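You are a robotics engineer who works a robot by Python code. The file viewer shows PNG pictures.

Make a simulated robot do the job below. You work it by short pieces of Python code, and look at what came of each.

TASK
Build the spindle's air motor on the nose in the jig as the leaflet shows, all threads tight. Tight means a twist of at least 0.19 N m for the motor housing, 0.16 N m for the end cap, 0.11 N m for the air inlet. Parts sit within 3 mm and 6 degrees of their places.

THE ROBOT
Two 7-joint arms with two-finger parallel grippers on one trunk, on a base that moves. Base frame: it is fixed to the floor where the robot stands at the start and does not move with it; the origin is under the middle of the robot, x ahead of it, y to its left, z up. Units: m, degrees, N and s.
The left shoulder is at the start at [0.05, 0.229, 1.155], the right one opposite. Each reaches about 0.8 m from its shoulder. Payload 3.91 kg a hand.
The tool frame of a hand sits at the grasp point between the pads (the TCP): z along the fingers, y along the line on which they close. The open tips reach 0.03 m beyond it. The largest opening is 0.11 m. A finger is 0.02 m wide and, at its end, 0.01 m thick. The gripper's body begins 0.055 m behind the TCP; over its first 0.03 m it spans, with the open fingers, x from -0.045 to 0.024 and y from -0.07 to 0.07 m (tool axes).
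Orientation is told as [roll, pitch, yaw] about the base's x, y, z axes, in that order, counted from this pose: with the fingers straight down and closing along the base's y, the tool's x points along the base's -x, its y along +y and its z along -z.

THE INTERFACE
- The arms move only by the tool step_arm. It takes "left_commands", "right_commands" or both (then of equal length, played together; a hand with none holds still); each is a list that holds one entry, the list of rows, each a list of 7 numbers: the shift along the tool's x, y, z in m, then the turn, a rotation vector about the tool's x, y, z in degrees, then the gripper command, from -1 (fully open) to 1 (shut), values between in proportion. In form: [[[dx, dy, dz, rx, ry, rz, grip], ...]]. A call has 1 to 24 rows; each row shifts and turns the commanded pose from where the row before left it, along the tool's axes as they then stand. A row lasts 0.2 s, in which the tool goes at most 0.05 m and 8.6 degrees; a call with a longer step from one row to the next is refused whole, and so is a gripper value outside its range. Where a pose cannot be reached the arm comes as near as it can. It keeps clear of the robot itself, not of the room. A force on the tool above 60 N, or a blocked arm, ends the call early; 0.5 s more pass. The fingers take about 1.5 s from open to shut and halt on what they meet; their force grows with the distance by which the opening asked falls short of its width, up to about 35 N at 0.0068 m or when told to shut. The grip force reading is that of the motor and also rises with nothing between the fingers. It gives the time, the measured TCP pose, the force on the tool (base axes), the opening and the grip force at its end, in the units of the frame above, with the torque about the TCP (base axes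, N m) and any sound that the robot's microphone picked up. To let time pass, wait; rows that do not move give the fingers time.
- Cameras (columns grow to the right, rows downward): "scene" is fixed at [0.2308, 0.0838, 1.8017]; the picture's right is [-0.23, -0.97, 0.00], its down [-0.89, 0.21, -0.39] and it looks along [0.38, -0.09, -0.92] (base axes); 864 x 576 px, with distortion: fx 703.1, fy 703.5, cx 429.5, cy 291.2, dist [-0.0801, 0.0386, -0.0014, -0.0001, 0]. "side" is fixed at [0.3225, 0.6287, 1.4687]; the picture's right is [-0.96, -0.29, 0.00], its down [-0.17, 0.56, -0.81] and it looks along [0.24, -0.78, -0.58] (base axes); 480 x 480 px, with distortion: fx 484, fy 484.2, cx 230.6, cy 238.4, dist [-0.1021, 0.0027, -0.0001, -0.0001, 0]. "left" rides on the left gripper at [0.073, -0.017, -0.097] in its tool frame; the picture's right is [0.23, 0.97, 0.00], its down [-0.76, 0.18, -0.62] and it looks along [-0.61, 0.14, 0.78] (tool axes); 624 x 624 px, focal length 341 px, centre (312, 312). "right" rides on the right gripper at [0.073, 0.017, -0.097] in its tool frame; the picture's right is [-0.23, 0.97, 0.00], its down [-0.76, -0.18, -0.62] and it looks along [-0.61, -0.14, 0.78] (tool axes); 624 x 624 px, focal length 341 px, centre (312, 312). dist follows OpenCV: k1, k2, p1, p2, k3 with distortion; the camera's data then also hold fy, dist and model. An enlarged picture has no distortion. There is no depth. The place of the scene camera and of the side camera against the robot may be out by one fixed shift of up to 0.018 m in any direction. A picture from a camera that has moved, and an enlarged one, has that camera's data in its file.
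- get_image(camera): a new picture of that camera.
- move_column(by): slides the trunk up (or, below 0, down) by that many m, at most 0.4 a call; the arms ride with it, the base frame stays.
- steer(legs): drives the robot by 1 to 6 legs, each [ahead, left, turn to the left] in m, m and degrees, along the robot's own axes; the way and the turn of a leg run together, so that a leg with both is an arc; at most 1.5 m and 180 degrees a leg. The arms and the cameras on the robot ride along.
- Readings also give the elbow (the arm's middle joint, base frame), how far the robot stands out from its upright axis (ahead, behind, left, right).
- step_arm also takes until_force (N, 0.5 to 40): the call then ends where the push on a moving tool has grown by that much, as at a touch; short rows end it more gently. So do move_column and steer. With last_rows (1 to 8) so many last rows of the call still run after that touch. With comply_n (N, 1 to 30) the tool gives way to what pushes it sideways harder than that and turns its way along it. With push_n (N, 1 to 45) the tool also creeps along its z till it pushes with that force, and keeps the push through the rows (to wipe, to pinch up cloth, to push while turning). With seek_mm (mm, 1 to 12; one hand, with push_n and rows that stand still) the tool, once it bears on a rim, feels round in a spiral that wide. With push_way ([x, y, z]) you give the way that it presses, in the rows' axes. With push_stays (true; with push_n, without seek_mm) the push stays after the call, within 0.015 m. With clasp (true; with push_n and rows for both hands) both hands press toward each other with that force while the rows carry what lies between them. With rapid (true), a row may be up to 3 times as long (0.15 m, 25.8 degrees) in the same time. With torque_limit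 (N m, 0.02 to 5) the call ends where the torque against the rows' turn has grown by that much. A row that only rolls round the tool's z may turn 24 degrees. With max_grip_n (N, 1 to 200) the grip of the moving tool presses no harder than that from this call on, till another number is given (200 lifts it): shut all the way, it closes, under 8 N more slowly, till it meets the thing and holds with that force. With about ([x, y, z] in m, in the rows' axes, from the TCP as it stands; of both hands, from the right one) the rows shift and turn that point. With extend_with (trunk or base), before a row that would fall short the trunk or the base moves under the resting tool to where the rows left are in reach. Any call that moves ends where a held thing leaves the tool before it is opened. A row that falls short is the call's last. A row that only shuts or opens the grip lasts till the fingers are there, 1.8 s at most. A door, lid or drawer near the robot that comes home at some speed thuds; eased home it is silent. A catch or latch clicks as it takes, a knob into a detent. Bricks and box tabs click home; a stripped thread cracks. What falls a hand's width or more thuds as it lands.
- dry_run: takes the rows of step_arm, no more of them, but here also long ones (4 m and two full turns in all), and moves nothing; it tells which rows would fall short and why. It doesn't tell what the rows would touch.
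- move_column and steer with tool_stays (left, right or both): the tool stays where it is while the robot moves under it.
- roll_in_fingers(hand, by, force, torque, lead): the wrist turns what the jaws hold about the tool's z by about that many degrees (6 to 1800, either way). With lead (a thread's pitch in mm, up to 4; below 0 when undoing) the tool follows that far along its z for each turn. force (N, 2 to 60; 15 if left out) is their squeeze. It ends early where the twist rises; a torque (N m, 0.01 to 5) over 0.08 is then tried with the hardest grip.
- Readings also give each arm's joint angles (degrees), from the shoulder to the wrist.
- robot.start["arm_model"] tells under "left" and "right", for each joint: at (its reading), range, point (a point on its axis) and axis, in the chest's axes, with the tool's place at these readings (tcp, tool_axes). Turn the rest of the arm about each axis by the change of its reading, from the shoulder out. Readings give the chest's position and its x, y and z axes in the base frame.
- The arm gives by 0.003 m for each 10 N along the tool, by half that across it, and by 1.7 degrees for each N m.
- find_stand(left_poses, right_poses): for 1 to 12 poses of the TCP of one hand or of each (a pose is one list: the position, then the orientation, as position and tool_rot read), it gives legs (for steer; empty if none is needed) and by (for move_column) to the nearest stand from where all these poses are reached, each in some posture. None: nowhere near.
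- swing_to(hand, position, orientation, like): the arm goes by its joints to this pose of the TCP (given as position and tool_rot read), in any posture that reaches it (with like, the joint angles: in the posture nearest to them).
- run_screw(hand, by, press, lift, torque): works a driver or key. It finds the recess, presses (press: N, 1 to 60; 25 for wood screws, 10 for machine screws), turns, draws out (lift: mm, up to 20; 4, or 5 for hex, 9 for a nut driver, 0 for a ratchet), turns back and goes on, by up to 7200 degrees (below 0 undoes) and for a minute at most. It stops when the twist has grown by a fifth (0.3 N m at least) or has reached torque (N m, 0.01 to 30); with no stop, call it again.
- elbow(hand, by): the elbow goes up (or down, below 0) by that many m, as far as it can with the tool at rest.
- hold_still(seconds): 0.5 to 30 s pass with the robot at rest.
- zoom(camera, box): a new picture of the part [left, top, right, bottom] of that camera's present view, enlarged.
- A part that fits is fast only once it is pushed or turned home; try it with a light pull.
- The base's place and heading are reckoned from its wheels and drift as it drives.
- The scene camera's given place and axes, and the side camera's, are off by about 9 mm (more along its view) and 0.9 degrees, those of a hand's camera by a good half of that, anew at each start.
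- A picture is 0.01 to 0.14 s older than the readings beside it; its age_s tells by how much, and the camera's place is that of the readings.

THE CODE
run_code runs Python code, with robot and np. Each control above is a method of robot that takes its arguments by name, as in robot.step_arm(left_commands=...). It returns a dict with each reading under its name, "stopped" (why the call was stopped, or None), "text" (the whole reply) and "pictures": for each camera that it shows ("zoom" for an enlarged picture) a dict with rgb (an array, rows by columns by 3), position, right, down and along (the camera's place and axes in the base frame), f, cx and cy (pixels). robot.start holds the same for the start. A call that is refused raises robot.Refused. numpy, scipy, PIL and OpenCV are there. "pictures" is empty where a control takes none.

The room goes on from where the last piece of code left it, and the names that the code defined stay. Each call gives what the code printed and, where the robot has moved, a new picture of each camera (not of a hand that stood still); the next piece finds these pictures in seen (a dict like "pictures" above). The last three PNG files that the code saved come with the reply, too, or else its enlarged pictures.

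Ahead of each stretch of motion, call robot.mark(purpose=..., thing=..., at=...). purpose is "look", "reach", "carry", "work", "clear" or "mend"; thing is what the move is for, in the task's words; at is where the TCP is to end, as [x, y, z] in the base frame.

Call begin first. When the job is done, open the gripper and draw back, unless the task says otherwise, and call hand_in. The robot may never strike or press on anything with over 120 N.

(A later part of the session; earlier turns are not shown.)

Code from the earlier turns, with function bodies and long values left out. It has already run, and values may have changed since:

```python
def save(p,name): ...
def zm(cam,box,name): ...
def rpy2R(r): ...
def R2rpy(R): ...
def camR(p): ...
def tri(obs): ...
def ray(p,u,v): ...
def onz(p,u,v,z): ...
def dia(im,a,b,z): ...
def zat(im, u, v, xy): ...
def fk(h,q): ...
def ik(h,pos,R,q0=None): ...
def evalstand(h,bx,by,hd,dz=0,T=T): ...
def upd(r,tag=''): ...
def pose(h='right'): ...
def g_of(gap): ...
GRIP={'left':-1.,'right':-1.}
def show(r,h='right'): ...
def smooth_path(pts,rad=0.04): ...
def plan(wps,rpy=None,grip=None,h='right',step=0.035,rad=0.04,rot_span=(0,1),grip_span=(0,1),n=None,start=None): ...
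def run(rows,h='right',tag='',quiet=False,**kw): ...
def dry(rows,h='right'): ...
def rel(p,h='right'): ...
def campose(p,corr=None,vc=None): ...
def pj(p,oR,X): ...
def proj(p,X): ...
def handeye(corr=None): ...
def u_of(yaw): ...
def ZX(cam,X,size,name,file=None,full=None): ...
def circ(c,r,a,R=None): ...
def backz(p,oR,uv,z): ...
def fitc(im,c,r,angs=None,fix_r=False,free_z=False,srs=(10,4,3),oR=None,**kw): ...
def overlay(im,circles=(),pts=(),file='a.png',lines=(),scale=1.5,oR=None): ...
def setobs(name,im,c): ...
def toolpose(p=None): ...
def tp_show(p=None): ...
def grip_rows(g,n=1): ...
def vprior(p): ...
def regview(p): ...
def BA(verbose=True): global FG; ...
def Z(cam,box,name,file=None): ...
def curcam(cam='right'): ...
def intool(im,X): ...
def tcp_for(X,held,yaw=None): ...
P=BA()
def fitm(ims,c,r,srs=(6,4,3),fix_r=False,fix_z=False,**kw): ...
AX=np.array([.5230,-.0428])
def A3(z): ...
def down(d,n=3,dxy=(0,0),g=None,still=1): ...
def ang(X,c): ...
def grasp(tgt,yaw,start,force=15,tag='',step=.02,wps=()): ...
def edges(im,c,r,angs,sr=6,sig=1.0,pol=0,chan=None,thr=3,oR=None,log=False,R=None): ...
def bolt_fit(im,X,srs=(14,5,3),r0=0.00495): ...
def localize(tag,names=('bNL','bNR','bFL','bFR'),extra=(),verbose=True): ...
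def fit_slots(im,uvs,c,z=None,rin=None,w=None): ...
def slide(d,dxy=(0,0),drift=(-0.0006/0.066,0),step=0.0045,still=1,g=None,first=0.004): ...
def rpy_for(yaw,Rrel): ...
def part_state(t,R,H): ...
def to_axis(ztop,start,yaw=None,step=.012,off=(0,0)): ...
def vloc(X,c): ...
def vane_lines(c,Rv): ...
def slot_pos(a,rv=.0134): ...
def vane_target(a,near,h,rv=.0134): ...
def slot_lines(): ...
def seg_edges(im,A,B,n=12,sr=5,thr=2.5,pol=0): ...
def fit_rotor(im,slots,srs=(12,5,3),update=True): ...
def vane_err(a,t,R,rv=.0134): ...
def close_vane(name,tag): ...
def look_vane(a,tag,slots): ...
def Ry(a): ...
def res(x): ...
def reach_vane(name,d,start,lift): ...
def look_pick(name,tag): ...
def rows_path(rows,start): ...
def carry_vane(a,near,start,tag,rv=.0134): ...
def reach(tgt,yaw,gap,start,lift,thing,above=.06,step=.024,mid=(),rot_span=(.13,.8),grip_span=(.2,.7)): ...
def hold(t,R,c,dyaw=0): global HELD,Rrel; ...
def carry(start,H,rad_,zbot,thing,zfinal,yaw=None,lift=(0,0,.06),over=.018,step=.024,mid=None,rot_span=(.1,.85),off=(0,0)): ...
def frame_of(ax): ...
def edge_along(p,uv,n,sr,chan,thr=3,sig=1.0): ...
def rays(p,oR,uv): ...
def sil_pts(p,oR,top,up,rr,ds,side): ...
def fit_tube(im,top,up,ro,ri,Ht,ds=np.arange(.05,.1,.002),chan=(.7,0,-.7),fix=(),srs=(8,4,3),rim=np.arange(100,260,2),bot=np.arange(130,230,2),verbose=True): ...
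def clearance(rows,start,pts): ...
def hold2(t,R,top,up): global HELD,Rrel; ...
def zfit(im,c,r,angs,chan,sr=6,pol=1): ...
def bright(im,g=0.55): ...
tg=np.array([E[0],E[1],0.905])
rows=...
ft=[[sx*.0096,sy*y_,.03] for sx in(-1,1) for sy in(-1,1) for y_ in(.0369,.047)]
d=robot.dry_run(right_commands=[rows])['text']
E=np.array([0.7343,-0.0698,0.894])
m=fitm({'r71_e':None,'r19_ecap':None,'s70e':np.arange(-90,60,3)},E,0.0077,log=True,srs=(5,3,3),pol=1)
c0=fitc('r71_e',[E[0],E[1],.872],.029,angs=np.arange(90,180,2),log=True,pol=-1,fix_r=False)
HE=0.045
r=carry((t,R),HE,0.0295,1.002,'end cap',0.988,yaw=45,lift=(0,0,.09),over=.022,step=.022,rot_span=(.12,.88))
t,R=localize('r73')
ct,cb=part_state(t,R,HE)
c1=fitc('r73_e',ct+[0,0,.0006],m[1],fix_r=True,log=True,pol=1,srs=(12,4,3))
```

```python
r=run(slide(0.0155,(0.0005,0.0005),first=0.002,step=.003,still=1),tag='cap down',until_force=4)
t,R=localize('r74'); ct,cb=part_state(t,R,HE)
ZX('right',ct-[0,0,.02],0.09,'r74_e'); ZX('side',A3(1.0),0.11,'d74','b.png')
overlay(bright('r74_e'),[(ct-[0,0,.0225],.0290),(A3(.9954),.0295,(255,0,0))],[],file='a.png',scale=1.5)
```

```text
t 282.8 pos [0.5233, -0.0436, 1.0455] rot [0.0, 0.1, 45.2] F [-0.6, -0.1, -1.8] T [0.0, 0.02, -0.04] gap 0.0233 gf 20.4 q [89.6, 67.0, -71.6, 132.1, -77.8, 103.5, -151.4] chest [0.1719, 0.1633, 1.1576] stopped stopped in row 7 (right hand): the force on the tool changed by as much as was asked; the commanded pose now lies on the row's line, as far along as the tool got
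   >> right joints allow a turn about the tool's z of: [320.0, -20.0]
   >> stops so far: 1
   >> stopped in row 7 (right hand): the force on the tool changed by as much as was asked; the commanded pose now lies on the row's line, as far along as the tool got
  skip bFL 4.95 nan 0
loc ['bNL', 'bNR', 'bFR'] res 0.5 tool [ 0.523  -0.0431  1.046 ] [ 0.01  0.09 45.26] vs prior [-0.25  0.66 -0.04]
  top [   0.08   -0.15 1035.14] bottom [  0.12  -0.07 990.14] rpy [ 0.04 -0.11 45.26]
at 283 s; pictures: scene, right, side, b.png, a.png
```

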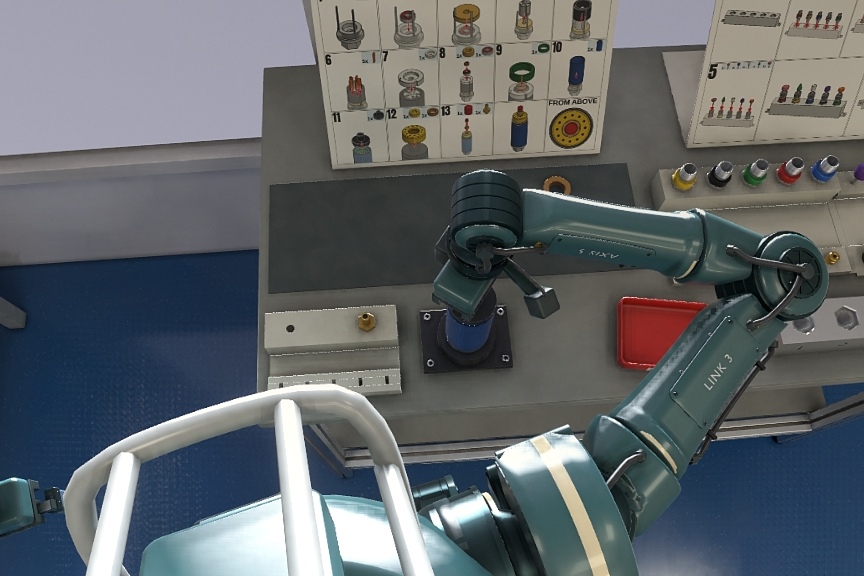

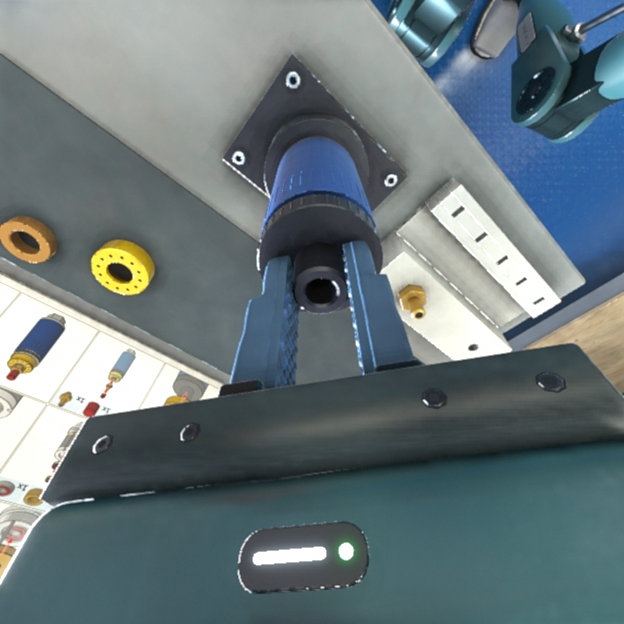

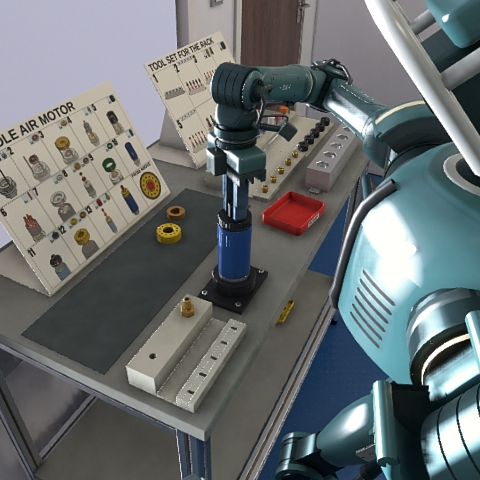

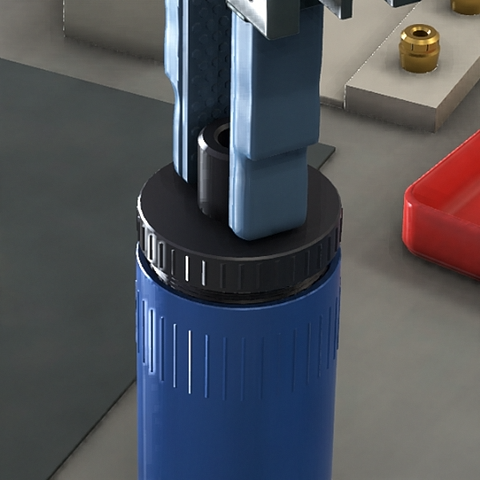

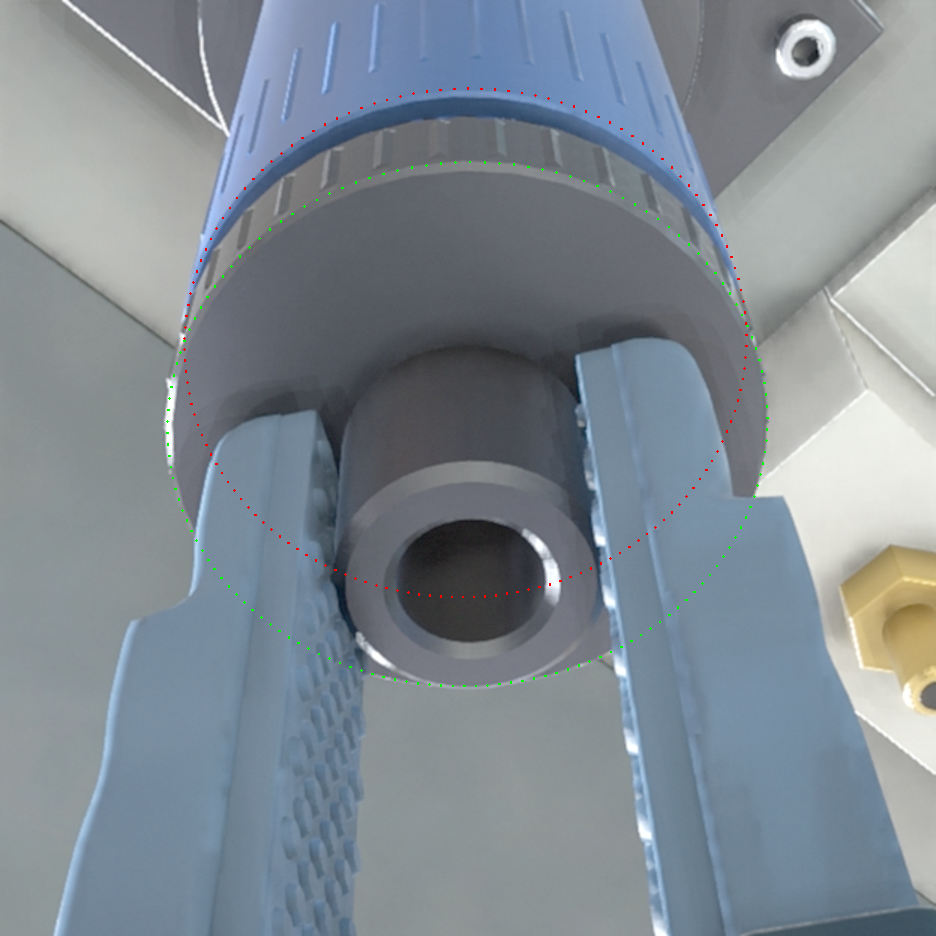

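```python
stroke=lambda tot,n=15: [[0,0,0,0,0,float(a),1.] for a in np.array([.4,.8]+[1]*(n-4)+[.8,.4])*tot/(n-1.6)]
rows=stroke(310,17)+grip_rows(1)
print([round(x[5],1) for x in rows]); d=robot.dry_run(right_commands=[rows])['text']; print(d)
if 'every row' in d:
    robot.mark(purpose='work',thing='end cap',at=(t-[0,0,.004]).tolist())
    r=run(rows,tag='cap turn 1',push_n=4,torque_limit=0.15); print('elbow',r['right_elbow'])
    t,R=localize('r75'); ct,cb=part_state(t,R,HE)
    ZX('side',A3(1.0),0.11,'d75','b.png'); ZX('right',ct-[0,0,.02],0.09,'r75_e','a.png')
```

```text
[8.1, 16.1, 20.1, 20.1, 20.1, 20.1, 20.1, 20.1, 20.1, 20.1, 20.1, 20.1, 20.1, 20.1, 20.1, 16.1, 8.1, 0]
every row is in reach
t 286.6 pos [0.5236, -0.0438, 1.0445] rot [0.0, 0.1, 95.0] F [0.3, -0.2, 0.4] T [0.0, -0.04, 0.03] gap 0.0228 gf 20.8 q [91.1, 67.3, -73.5, 132.3, -77.8, 102.6, 158.6] chest [0.1718, 0.1633, 1.1577] stopped None
   >> right joints allow a turn about the tool's z of: [10.0, -330.0]
   >> stops so far: 1
elbow [0.4211, -0.316, 1.1651]
  skip bNL 4.95 nan 0
  skip bFL 42.45 0.02 5
loc ['bNR', 'bFR'] res 0.2 tool [ 0.5231 -0.043   1.0451] [ 0.01  0.06 95.07] vs prior [-0.68  0.52 -0.  ]
  top [   0.06   -0.04 1034.26] bottom [  0.02   0.06 989.26] rpy [ 0.04 -0.13 95.07]
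at 287 s; pictures: scene, right, side, b.png, a.png
```

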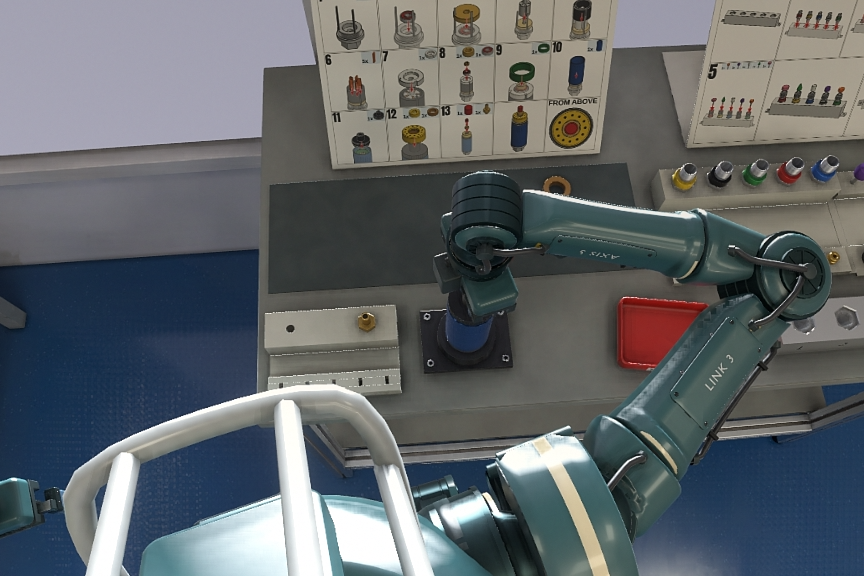

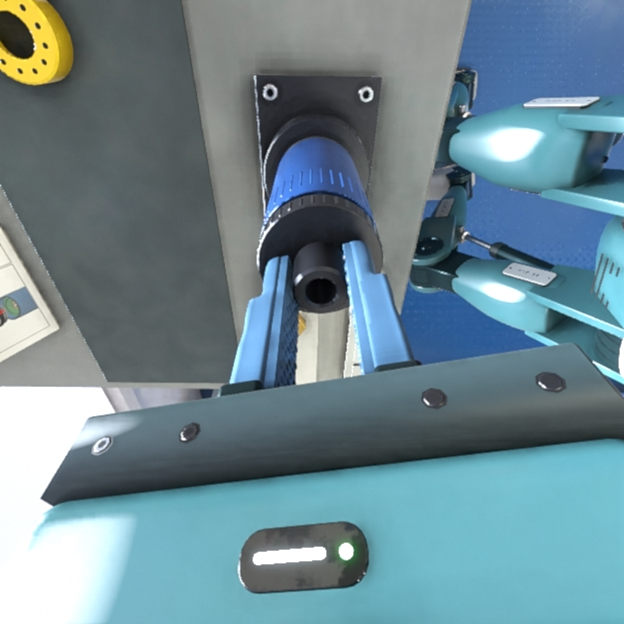

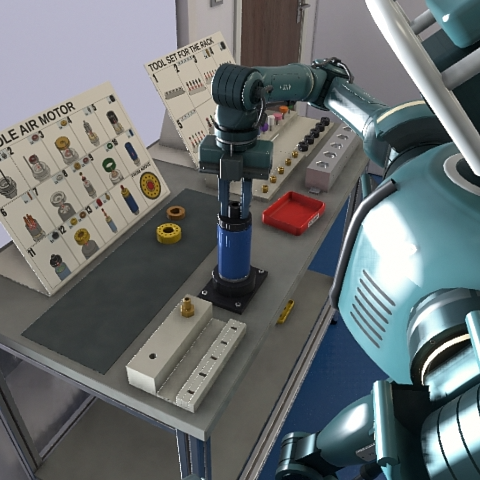

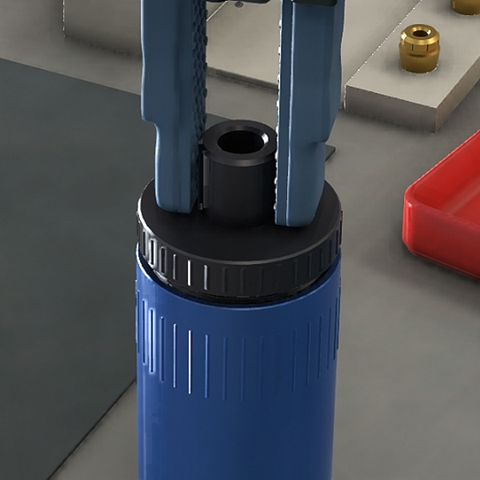

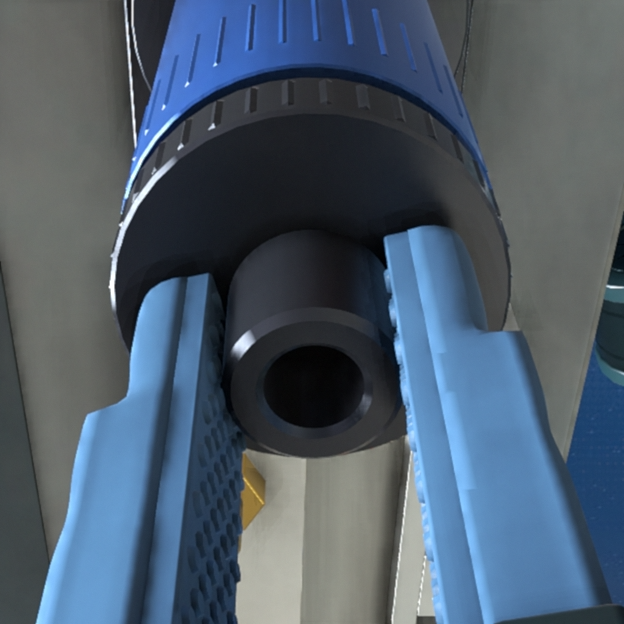

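```python
def regrip(back,gap,up=0.0006,n=15):
    go=g_of(gap); a=np.array([.45,.9]+[1]*(n-4)+[.9,.45]); a*=back/a.sum(); assert a.max()<=24
    rows=grip_rows(go)+[[0,0,-up if i==0 else 0,0,0,float(-x),go] for i,x in enumerate(a)]
    # a row that rolls may not shift: put the lift in a row of its own
    rows=[[0,0,-up,0,0,0,go]]+grip_rows(go)+[[0,0,0,0,0,float(-x),go] for x in a]+grip_rows(go)+grip_rows(1)
    return rows
robot.mark(purpose='work',thing='end cap',at=(t-[0,0,.003]).tolist())
rows=regrip(320,0.032); d=robot.dry_run(right_commands=[rows])['text']; print(d)
r=run(rows,tag='cap regrip 1')
r=run(stroke(320,17)+grip_rows(1),tag='cap turn 2',push_n=4,torque_limit=0.12)
t,R=localize('r76'); print(t)
ZX('side',A3(1.0),0.11,'d76','b.png')
```

```text
every row is in reach
t 291.6 pos [0.5239, -0.0438, 1.0447] rot [-0.2, 0.1, 55.3] F [0.1, -0.5, 0.6] T [0.0, 0.02, 0.0] gap 0.0236 gf 17.7 q [79.8, 65.1, -60.2, 132.2, -79.3, 108.1, -160.6] chest [0.1724, 0.1629, 1.1546] stopped None
   >> right joints allow a turn about the tool's z of: [330.0, -10.0]
   >> stops so far: 1
t 295.6 pos [0.5235, -0.0428, 1.0445] rot [0.0, -0.1, 95.0] F [1.1, -0.3, 2.8] T [0.0, 0.02, -0.04] gap 0.0234 gf 20.7 q [83.8, 66.3, -65.1, 132.2, -78.6, 105.8, 159.2] chest [0.1724, 0.163, 1.1545] stopped None
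   >> right joints allow a turn about the tool's z of: [10.0, -330.0]
   >> stops so far: 1
  skip bNL 4.95 nan 0
  skip bFL 39.35 0.039 4
loc ['bNR', 'bFR'] res 0.7 tool [ 0.5232 -0.0428  1.044 ] [ 0.04 -0.04 95.04] vs prior [-1.27 -0.19 -0.35]
[ 0.5232 -0.0428  1.044 ]
at 296 s; pictures: scene, side, b.png
```

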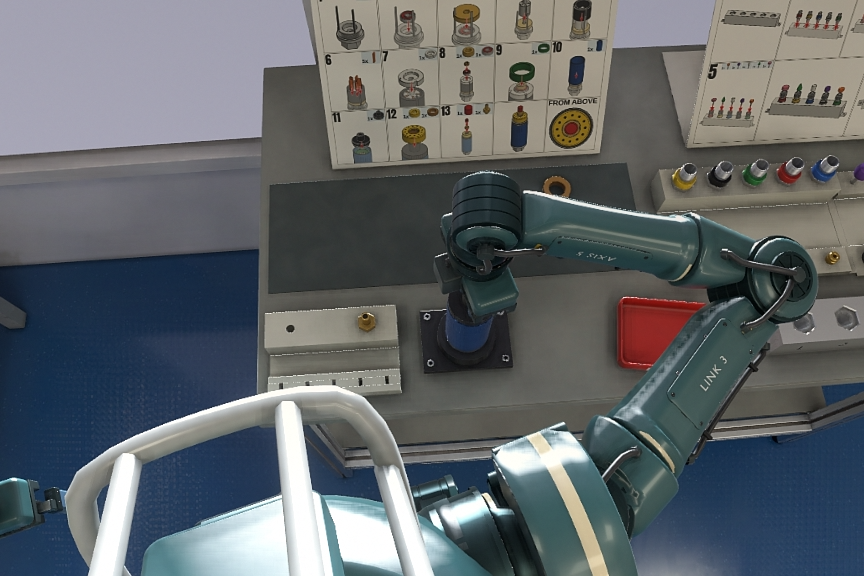

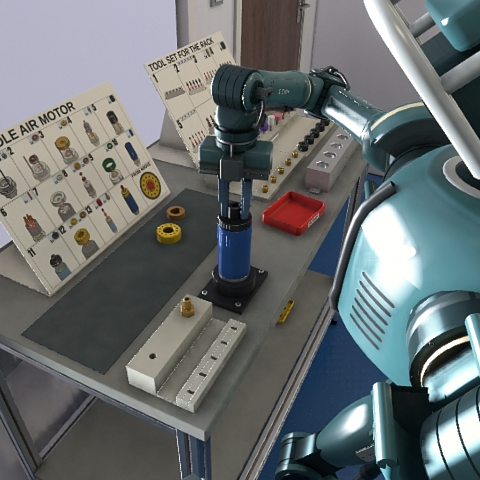

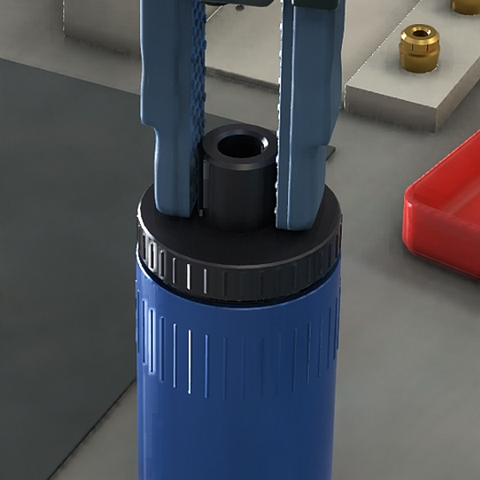

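```python
r=run(regrip(320,0.032,up=0.0004),tag='cap regrip 2',max_grip_n=12)
r=run(stroke(320,20)+grip_rows(1),tag='cap turn 3',push_n=4,torque_limit=0.12)
t,R=localize('r77'); print(t)
ZX('side',A3(1.0),0.11,'d77','b.png')
```

```text
t 300.5 pos [0.5238, -0.0414, 1.0423] rot [0.1, 0.0, 55.4] F [-0.5, 0.2, 0.0] T [0.04, 0.0, 0.02] gap 0.0234 gf 10.0 q [77.3, 65.1, -58.7, 132.3, -80.3, 108.1, -160.8] chest [0.1734, 0.1634, 1.1576] stopped None
   >> right joints allow a turn about the tool's z of: [330.0, -10.0]
   >> stops so far: 1
t 304.9 pos [0.522, -0.0423, 1.0416] rot [0.0, 0.1, 95.3] F [0.1, -0.6, 2.5] T [-0.07, -0.02, 0.0] gap 0.023 gf 10.5 q [80.9, 65.9, -63.1, 132.5, -80.0, 106.3, 159.1] chest [0.1734, 0.1633, 1.1576] stopped None
   >> right joints allow a turn about the tool's z of: [10.0, -330.0]
   >> stops so far: 1
  skip bNL 4.95 nan 0
  skip bFL 4.9 0.037 13
loc ['bNR', 'bFR'] res 0.4 tool [ 0.5228 -0.0429  1.0412] [-0.02  0.14 95.33] vs prior [-0.09 -0.22 -0.09]
[ 0.5228 -0.0429  1.0412]
at 305 s; pictures: scene, side, b.png
```

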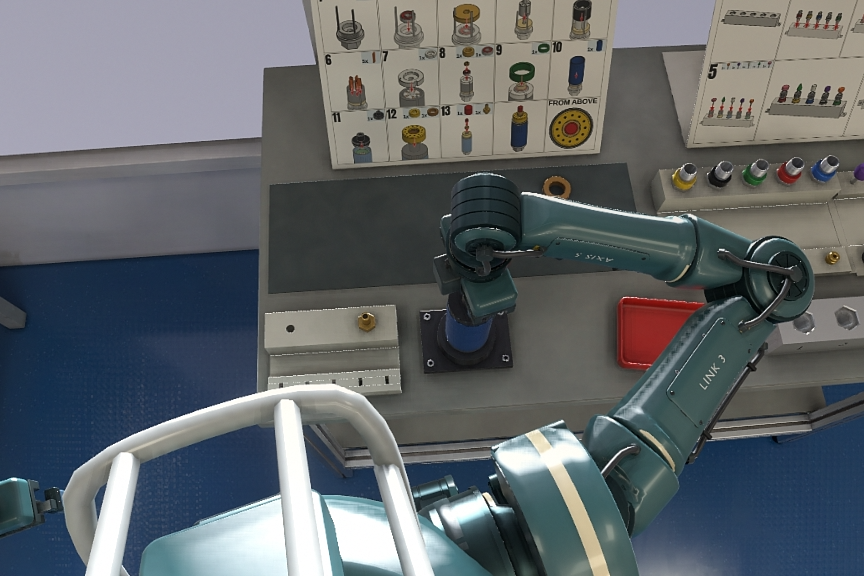

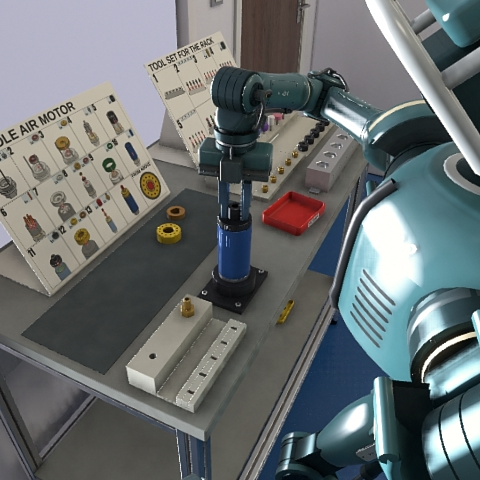

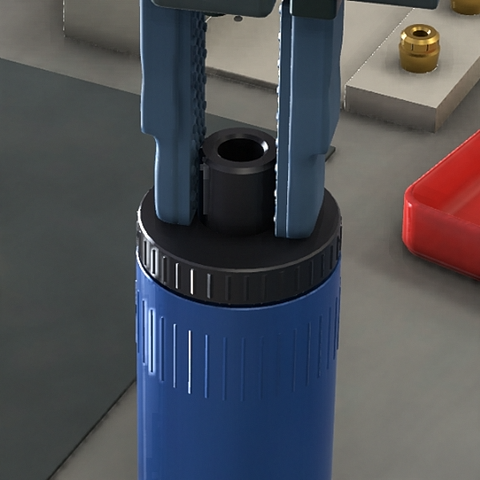

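```python
r=run(regrip(290,0.032,up=0.0025,n=14)[:-1],tag='cap regrip 3',max_grip_n=200)
r=robot.roll_in_fingers(hand='right',by=600,force=14,torque=0.26,lead=1.0); upd(r,'roll cap'); show(r); print('elbow',r['right_elbow'])
GRIP['right']=g_of(r['right_finger_gap'])
t,R=localize('r78'); print(t)
ZX('side',A3(1.0),0.11,'d78','b.png'); ZX('right',A3(1.015),0.09,'r78_e','a.png')
```

```text
t 308.5 pos [0.5223, -0.0433, 1.041] rot [0.0, -0.1, 25.3] F [-0.3, 0.3, -0.8] T [-0.02, -0.02, 0.02] gap 0.0319 gf 0.1 q [78.4, 65.5, -60.0, 132.5, -80.2, 107.5, -130.9] chest [0.1734, 0.1633, 1.1571] stopped None
   >> right joints allow a turn about the tool's z of: [300.0, -40.0]
   >> stops so far: 1
t 337.1 pos [0.5247, -0.043, 1.0403] rot [0.0, 0.0, 168.9] F [0.0, -0.3, -0.1] T [-0.01, -0.02, -0.04] gap 0.038 gf 0.1 q [73.0, 64.1, -54.0, 132.5, -81.3, 110.1, 85.9] chest [0.1735, 0.1633, 1.1571] stopped the twist at the wrist rose to the torque asked for
   >> stops so far: 1
   >> fingers rolled: 392.0
   >> strokes: 4
   >> stopped: the twist at the wrist rose to the torque asked for
elbow [0.4312, -0.3075, 1.1246]
  skip bNL 4.93 0.013 5
loc ['bNR', 'bFL', 'bFR'] res 0.3 tool [ 0.5238 -0.0431  1.0406] [  0.03  -0.05 168.93] vs prior [-0.86 -0.02  0.16]
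[ 0.5238 -0.0431  1.0406]
at 337 s; pictures: scene, right, side, b.png, a.png
```

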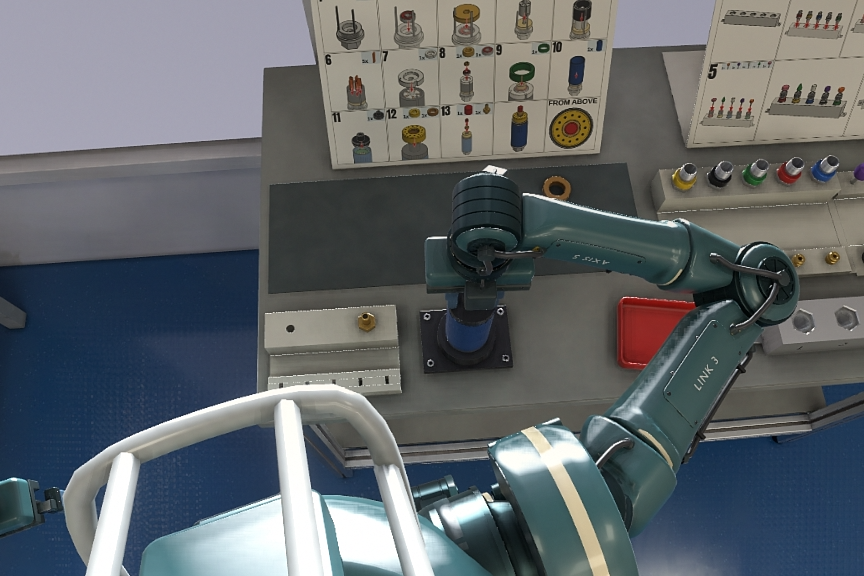

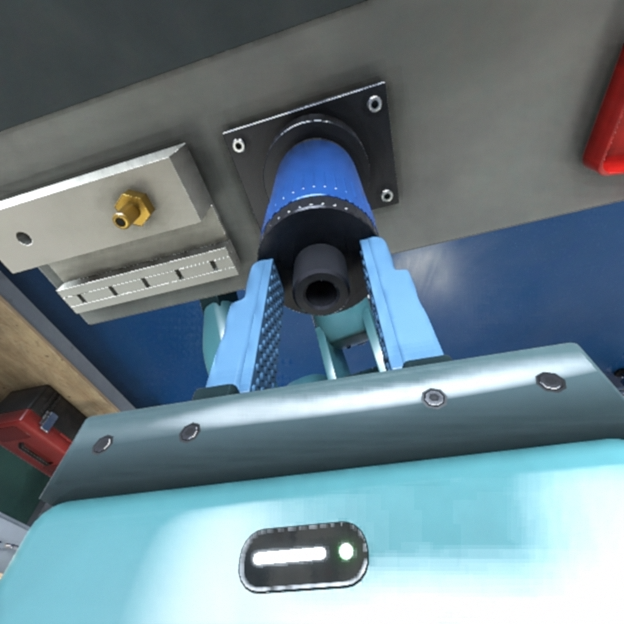

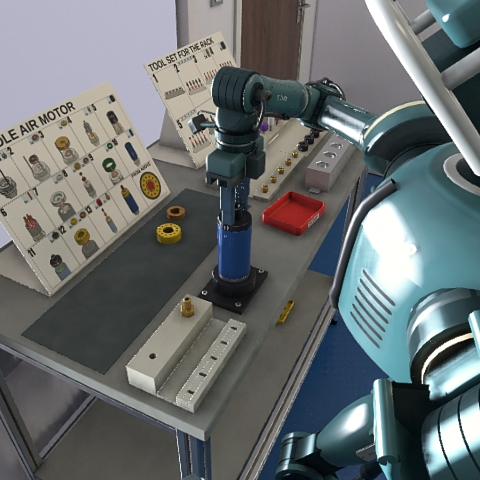

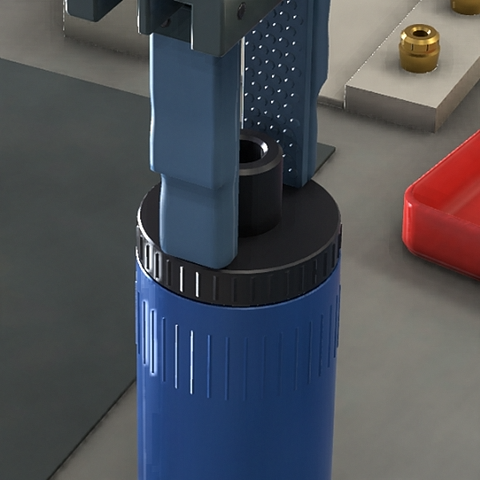

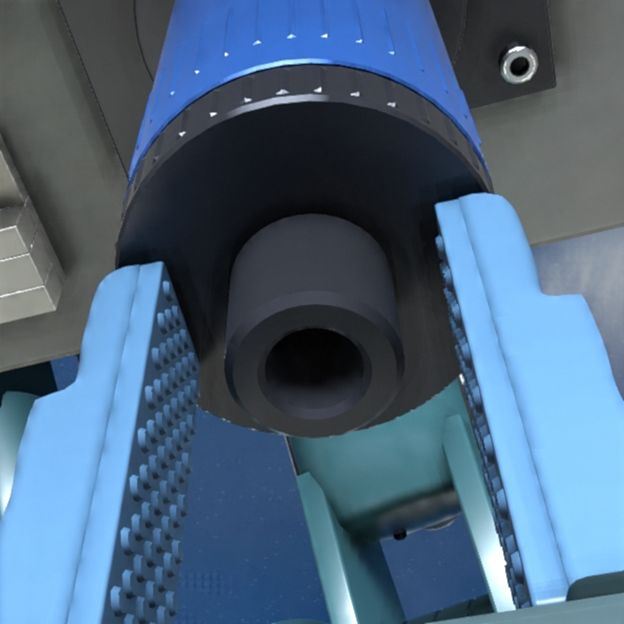

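```python
Fm=fitm({'r59_felt':None,'r11_felt':None,'s_green':None},P['felt'],0.021); print('felt outer',Fm)
Fi=fitm({'r59_felt':None,'r11_felt':None,'s_green':None},P['felt'],0.0125); print('felt inner',Fi)
Ym=fitm({'r71_yel':None,'r11_yel':None,'s_R':None},P['yel'],0.0255); print('yel outer',Ym)
Yi=fitm({'r71_yel':None,'r11_yel':None,'s_R':None},P['yel'],0.0130); print('yel inner',Yi)
OBST={'housing':(AX,.030,1.009),'boss':(AX,.012,1.0315),'inlet':(P['inlet'][:2],.013,.922),'yel':(P['yel'][:2],.0262,.870)}
tg=np.array([Fm[0][0],Fm[0][1],0.8835]); print(tg)
def ftips(gap): return [[sx*.0096,sy*y_,.03] for sx in(-1,0,1) for sy in(-1,1) for y_ in(gap/2,gap/2+.01)]
rows=plan([t+[0,0,.058],[0.60,-0.118,1.075],tg+[0,0,.075],tg],rpy=[0,0,-80],grip=g_of(0.058),start=(t,R),step=.024,rad=.03,grip_span=(.25,.7),rot_span=(.05,.85))
cl=clearance(rows,(t,R),ftips(.038)); print(len(rows),cl)
for p_,R_ in rows_path(rows,(t,R)): print(((p_-A3(0))*1000).round(0),round(R2rpy(R_)[2]),end='; ')
d=robot.dry_run(right_commands=[rows])['text']; print(d)
if 'every row' in d and cl['boss']>4 and abs(tg[:2]-P['felt'][:2]).max()<.003:
    robot.mark(purpose='reach',thing='felt ring',at=tg.tolist())
    r=run(rows,tag='at felt'); print('elbow',r['right_elbow'])
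    ZX('right',Fm[0],0.09,'r79_f','a.png'); tp_show(); print(fitc('r79_f',Fm[0],Fm[1]))
    ZX('scene',A3(1.0),0.09,'s79','b.png'); ZX('side',A3(.96),0.17,'d79','c.png')
```

```text
felt outer (array([ 0.7203, -0.2361,  0.865 ]), np.float64(0.0209), 0.051, 226)
felt inner (array([ 0.7205, -0.2362,  0.8644]), np.float64(0.01221), 0.05, 265)
yel outer (array([ 0.7027, -0.1531,  0.8691]), np.float64(0.02601), 0.043, 226)
yel inner (array([ 0.7027, -0.1532,  0.8701]), np.float64(0.01237), 0.062, 238)
[ 0.7203 -0.2361  0.8835]
24 {'housing': 1.6, 'boss': 6.9, 'inlet': 129.2, 'yel': 50.8}
[   1.   -0. 1041.] 169; [   1.   -0. 1047.] 169; [   1.   -0. 1062.] 169; [   2.   -1. 1081.] 175; [  12.  -11. 1093.] -179; [  25.  -24. 1091.] -172; [  39.  -38. 1087.] -166; [  52.  -51. 1083.] -160; [  66.  -64. 1078.] -154; [  78.  -76. 1071.] -147; [  90.  -88. 1062.] -141; [ 102. -100. 1051.] -135; [ 113. -111. 1040.] -129; [ 124. -122. 1029.] -122; [ 136. -133. 1018.] -116; [ 147. -144. 1007.] -110; [ 158. -155.  996.] -104; [ 170. -166.  985.] -97; [ 181. -177.  974.] -91; [ 191. -187.  961.] -85; [ 196. -192.  943.] -80; [ 197. -193.  924.] -80; [ 197. -193.  905.] -80; [ 197. -193.  890.] -80; [ 197. -193.  884.] -80; every row is in reach
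t 342.2 pos [0.7192, -0.2373, 0.8838] rot [0.2, 0.2, -80.2] F [-1.1, 0.3, 0.8] T [0.01, 0.03, -0.02] gap 0.058 gf 0.1 q [69.8, 64.1, -75.9, 75.1, -97.3, 83.5, -82.4] chest [0.1732, 0.1637, 1.1569] stopped None
   >> right joints allow a turn about the tool's z of: [250.0, -90.0]
   >> stops so far: 1
elbow [0.4293, -0.3056, 1.1075]
camtool [ 0.72   -0.2367  0.8841] [  0.19   0.15 -80.19]
(array([ 0.7218, -0.2362,  0.865 ]), np.float64(0.020912452482318582), 0.034, 114)
at 342 s; pictures: scene, right, side, a.png, b.png, c.png
```

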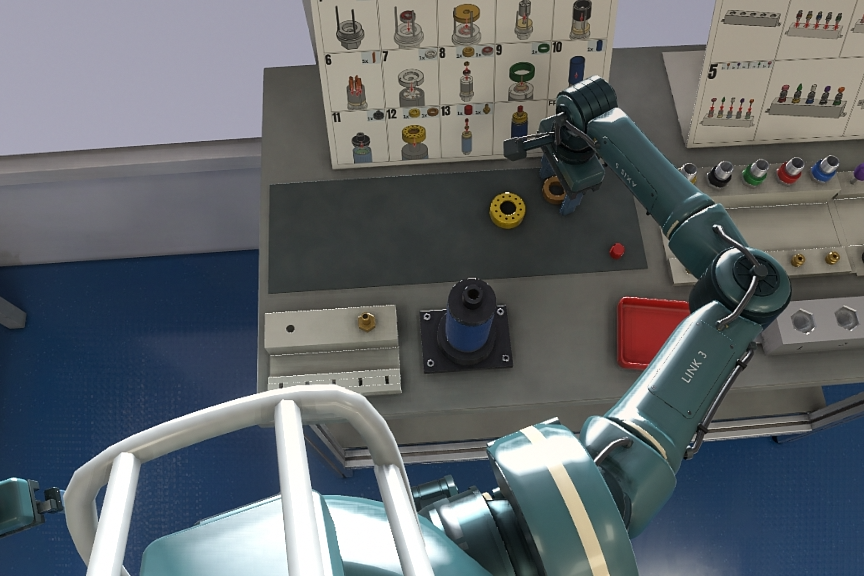

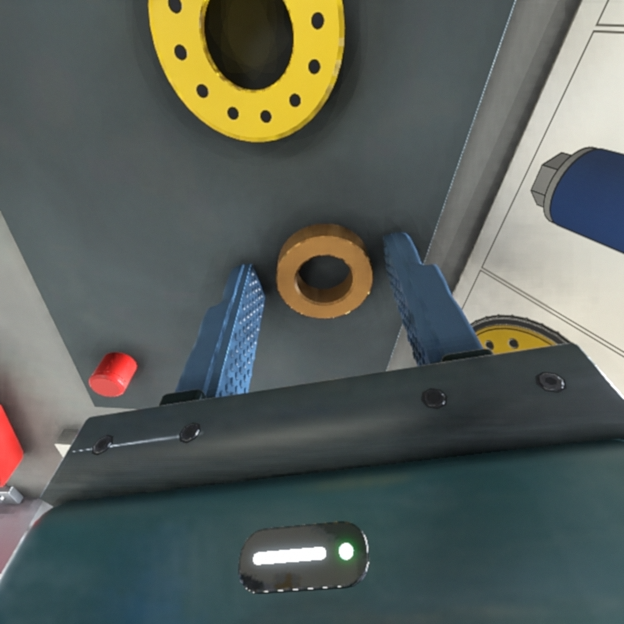

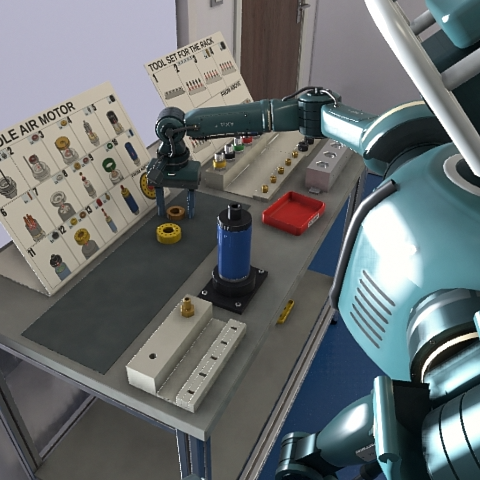

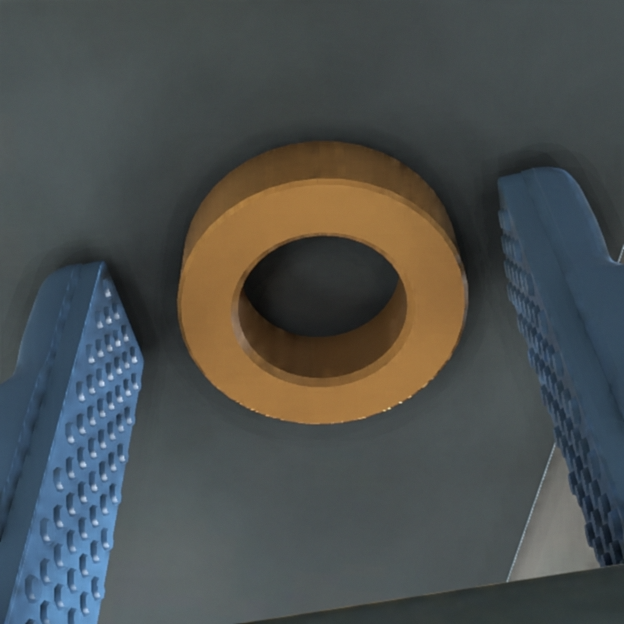

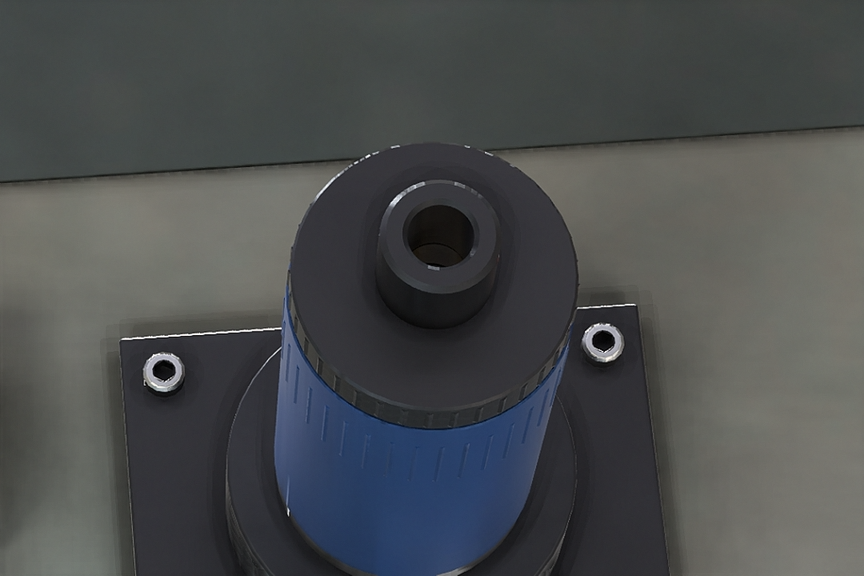

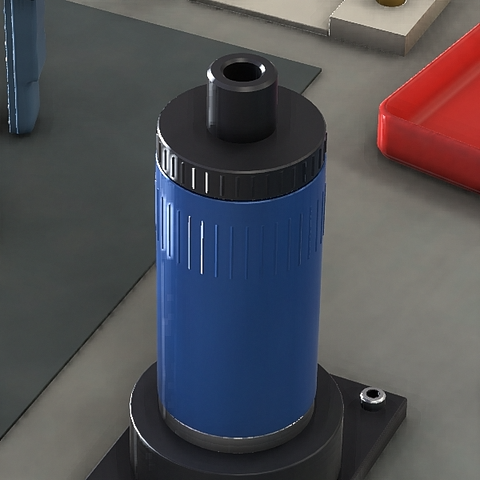

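```python
ZX('right',P['red'],0.05,'r79_red')
r=run(grip_rows(1),tag='grip felt',max_grip_n=10)
ZX('right',Fm[0],0.075,'r80_f'); t,R=toolpose(); print(t,R2rpy(R))
c=fitc('r80_f',[t[0],t[1],.865],Fm[1],fix_r=True,srs=(16,4,3)); print(c,intool('r80_f',c[0]))
c2=fitc('r80_f',c[0],Fm[1],free_z=True); print(c2,intool('r80_f',c2[0]))
ci=fitc('r80_f',c[0],0.0128,log=True); print(ci,intool('r80_f',ci[0]))
cb_=fitc('r80_f',[*c[0][:2],.8505],0.0122,angs=np.arange(-130,-30,2),fix_r=True); print(cb_,intool('r80_f',cb_[0]))
overlay('r80_f',[(c[0],c[1]),(ci[0],ci[1]),([*c[0][:2],.85],.0122),([*c[0][:2],.85],.021)],[],file='a.png',scale=1.5)
print('rim',fitm({'d79':None,'s79':None,'r78_e':np.arange(-60,40,3)},A3(1.008),0.029,log=True))
print('hole',fitm({'d79':None,'s79':None,'r78_e':None},A3(1.030),0.0072,log=True,pol=1))
```

```text
t 343.8 pos [0.7185, -0.2373, 0.8834] rot [0.2, 0.2, -80.2] F [-1.3, -0.1, -0.4] T [0.01, -0.01, 0.02] gap 0.0408 gf 9.8 q [69.8, 64.2, -75.9, 75.3, -97.3, 83.6, -82.2] chest [0.1731, 0.1638, 1.1569] stopped None
   >> right joints allow a turn about the tool's z of: [250.0, -90.0]
   >> stops so far: 1
[ 0.7186 -0.2363  0.8835] [  0.1753   0.1419 -80.1442]
(array([ 0.7182, -0.2352,  0.865 ]), np.float64(0.0209), 0.116, 81) [ 1.05 -0.21 18.47]
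(array([ 0.7187, -0.2361,  0.8637]), np.float64(0.0209), 0.035, 107) [ 0.04  0.06 19.77]
(array([ 0.7187, -0.235 ,  0.865 ]), np.float64(0.01200768045375041), 0.011, 120) [ 1.14  0.27 18.47]
(array([ 0.7187, -0.2374,  0.8505]), 0.0122, 0.023, 50) [-1.27 -0.21 32.96]
rim (array([ 0.5226, -0.0429,  1.0083]), np.float64(0.02896), 0.159, 249)
hole (array([ 0.5233, -0.0429,  1.0298]), np.float64(0.00652), 0.078, 274)
at 344 s; pictures: scene, right, side, a.png
```

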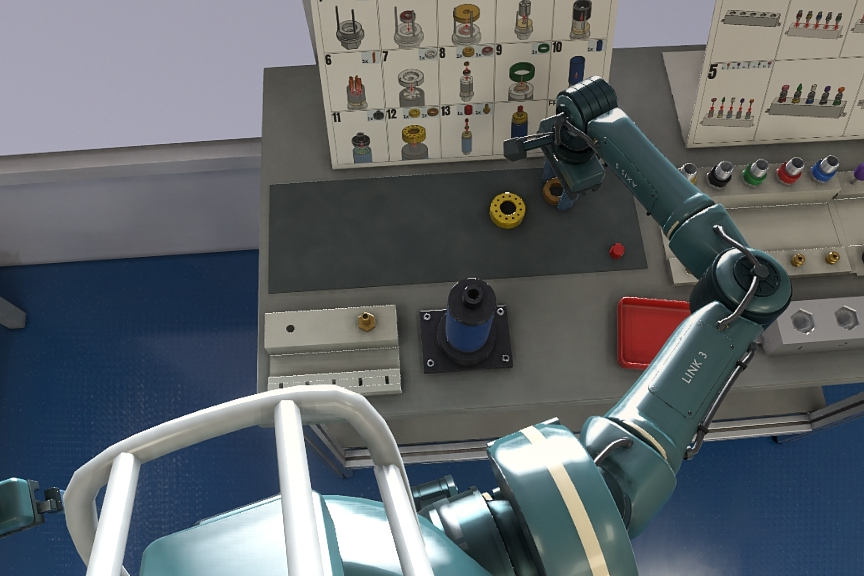

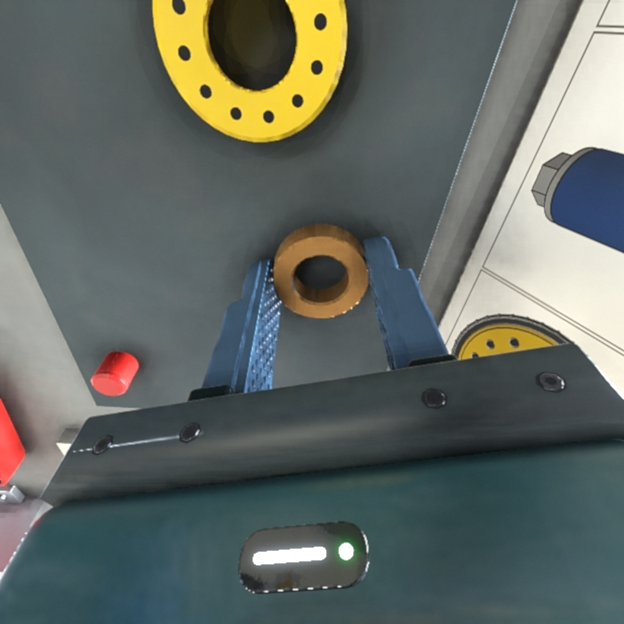

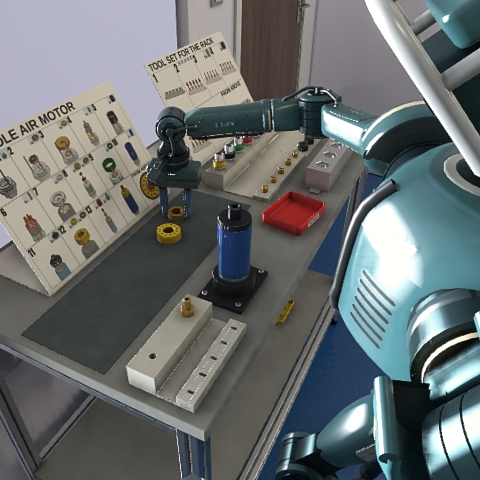

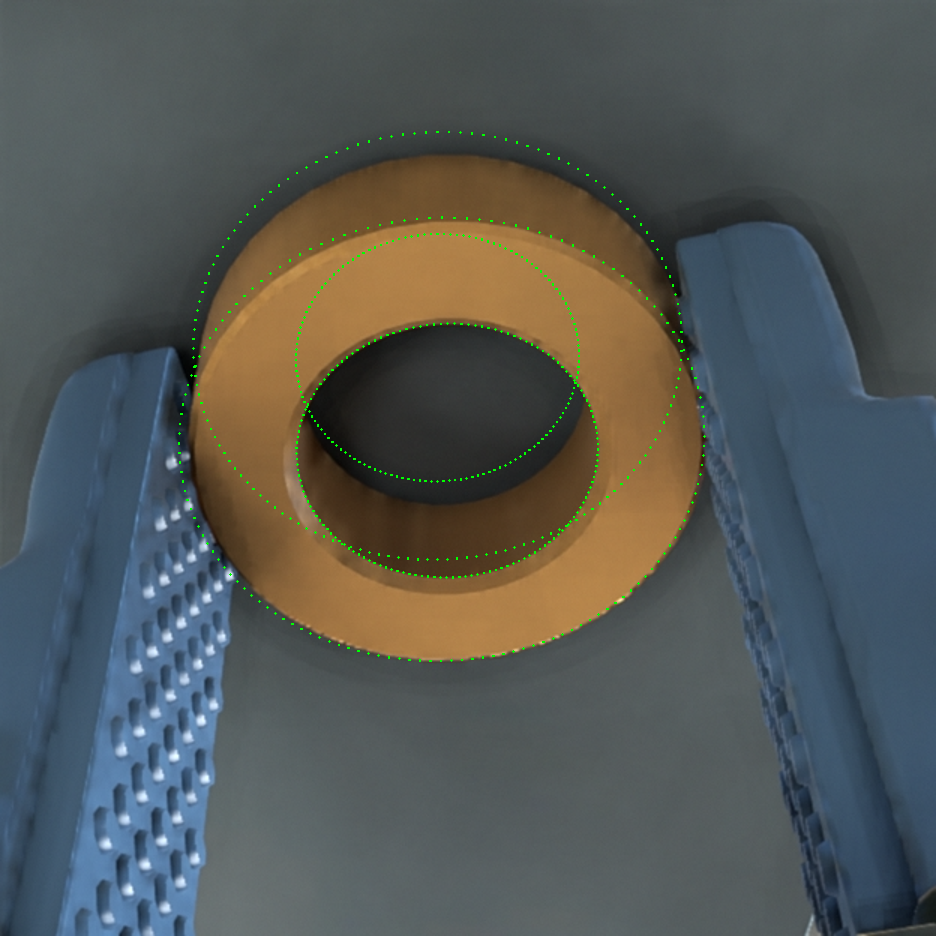

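```python
hold(t,R,t+R@np.array([-0.0003,0,0.020])); HF=0.0135
r=carry((t,R),HF,0.021,1.037,'felt ring',1.0085,yaw=-9,lift=(0,0,.10),over=.022,step=.023,rot_span=(.12,.88))
print('elbow',r['right_elbow'])
t,R=localize('r81'); ct,cb=part_state(t,R,HF)
ZX('right',ct-[0,0,.015],0.085,'r81_f'); ZX('side',A3(1.03),0.11,'d81','b.png')
ci=fitc('r81_f',ct+[0,0,.0015],0.012,log=True); print(ci,intool('r81_f',ci[0]))
overlay('r81_f',[(ct,.021),(A3(1.0083),.029,(255,0,0))],[],file='a.png',scale=1.5)
```

```text
held [-0.3  0.  20. ]
clear {'housing': 27.9, 'boss': 5.5, 'inlet': 154.4, 'yel': 37.7}
t 348.2 pos [0.5247, -0.0431, 1.0704] rot [0.1, 0.2, -9.3] F [0.2, -1.0, -1.6] T [-0.02, 0.03, 0.0] gap 0.0404 gf 9.0 q [92.3, 65.7, -69.2, 130.1, -73.9, 106.5, -96.6] chest [0.1732, 0.1637, 1.1565] stopped None
   >> right joints allow a turn about the tool's z of: [270.0, -70.0]
   >> stops so far: 1
elbow [0.4278, -0.3085, 1.1683]
  skip bFR 5.03 0.026 18
loc ['bNL', 'bNR', 'bFL'] res 0.2 tool [ 0.5241 -0.0421  1.0701] [ 0.14  0.21 -9.24] vs prior [-0.42  0.42  0.21]
  top [   1.3     0.68 1050.14] bottom [   1.29    0.68 1036.64] rpy [-0.03  0.07 -9.24]
(array([ 0.523 , -0.0417,  1.0516]), np.float64(0.01197682283385202), 0.024, 118) [ 1.05  0.25 18.51]
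at 348 s; pictures: scene, right, side, b.png, a.png
```

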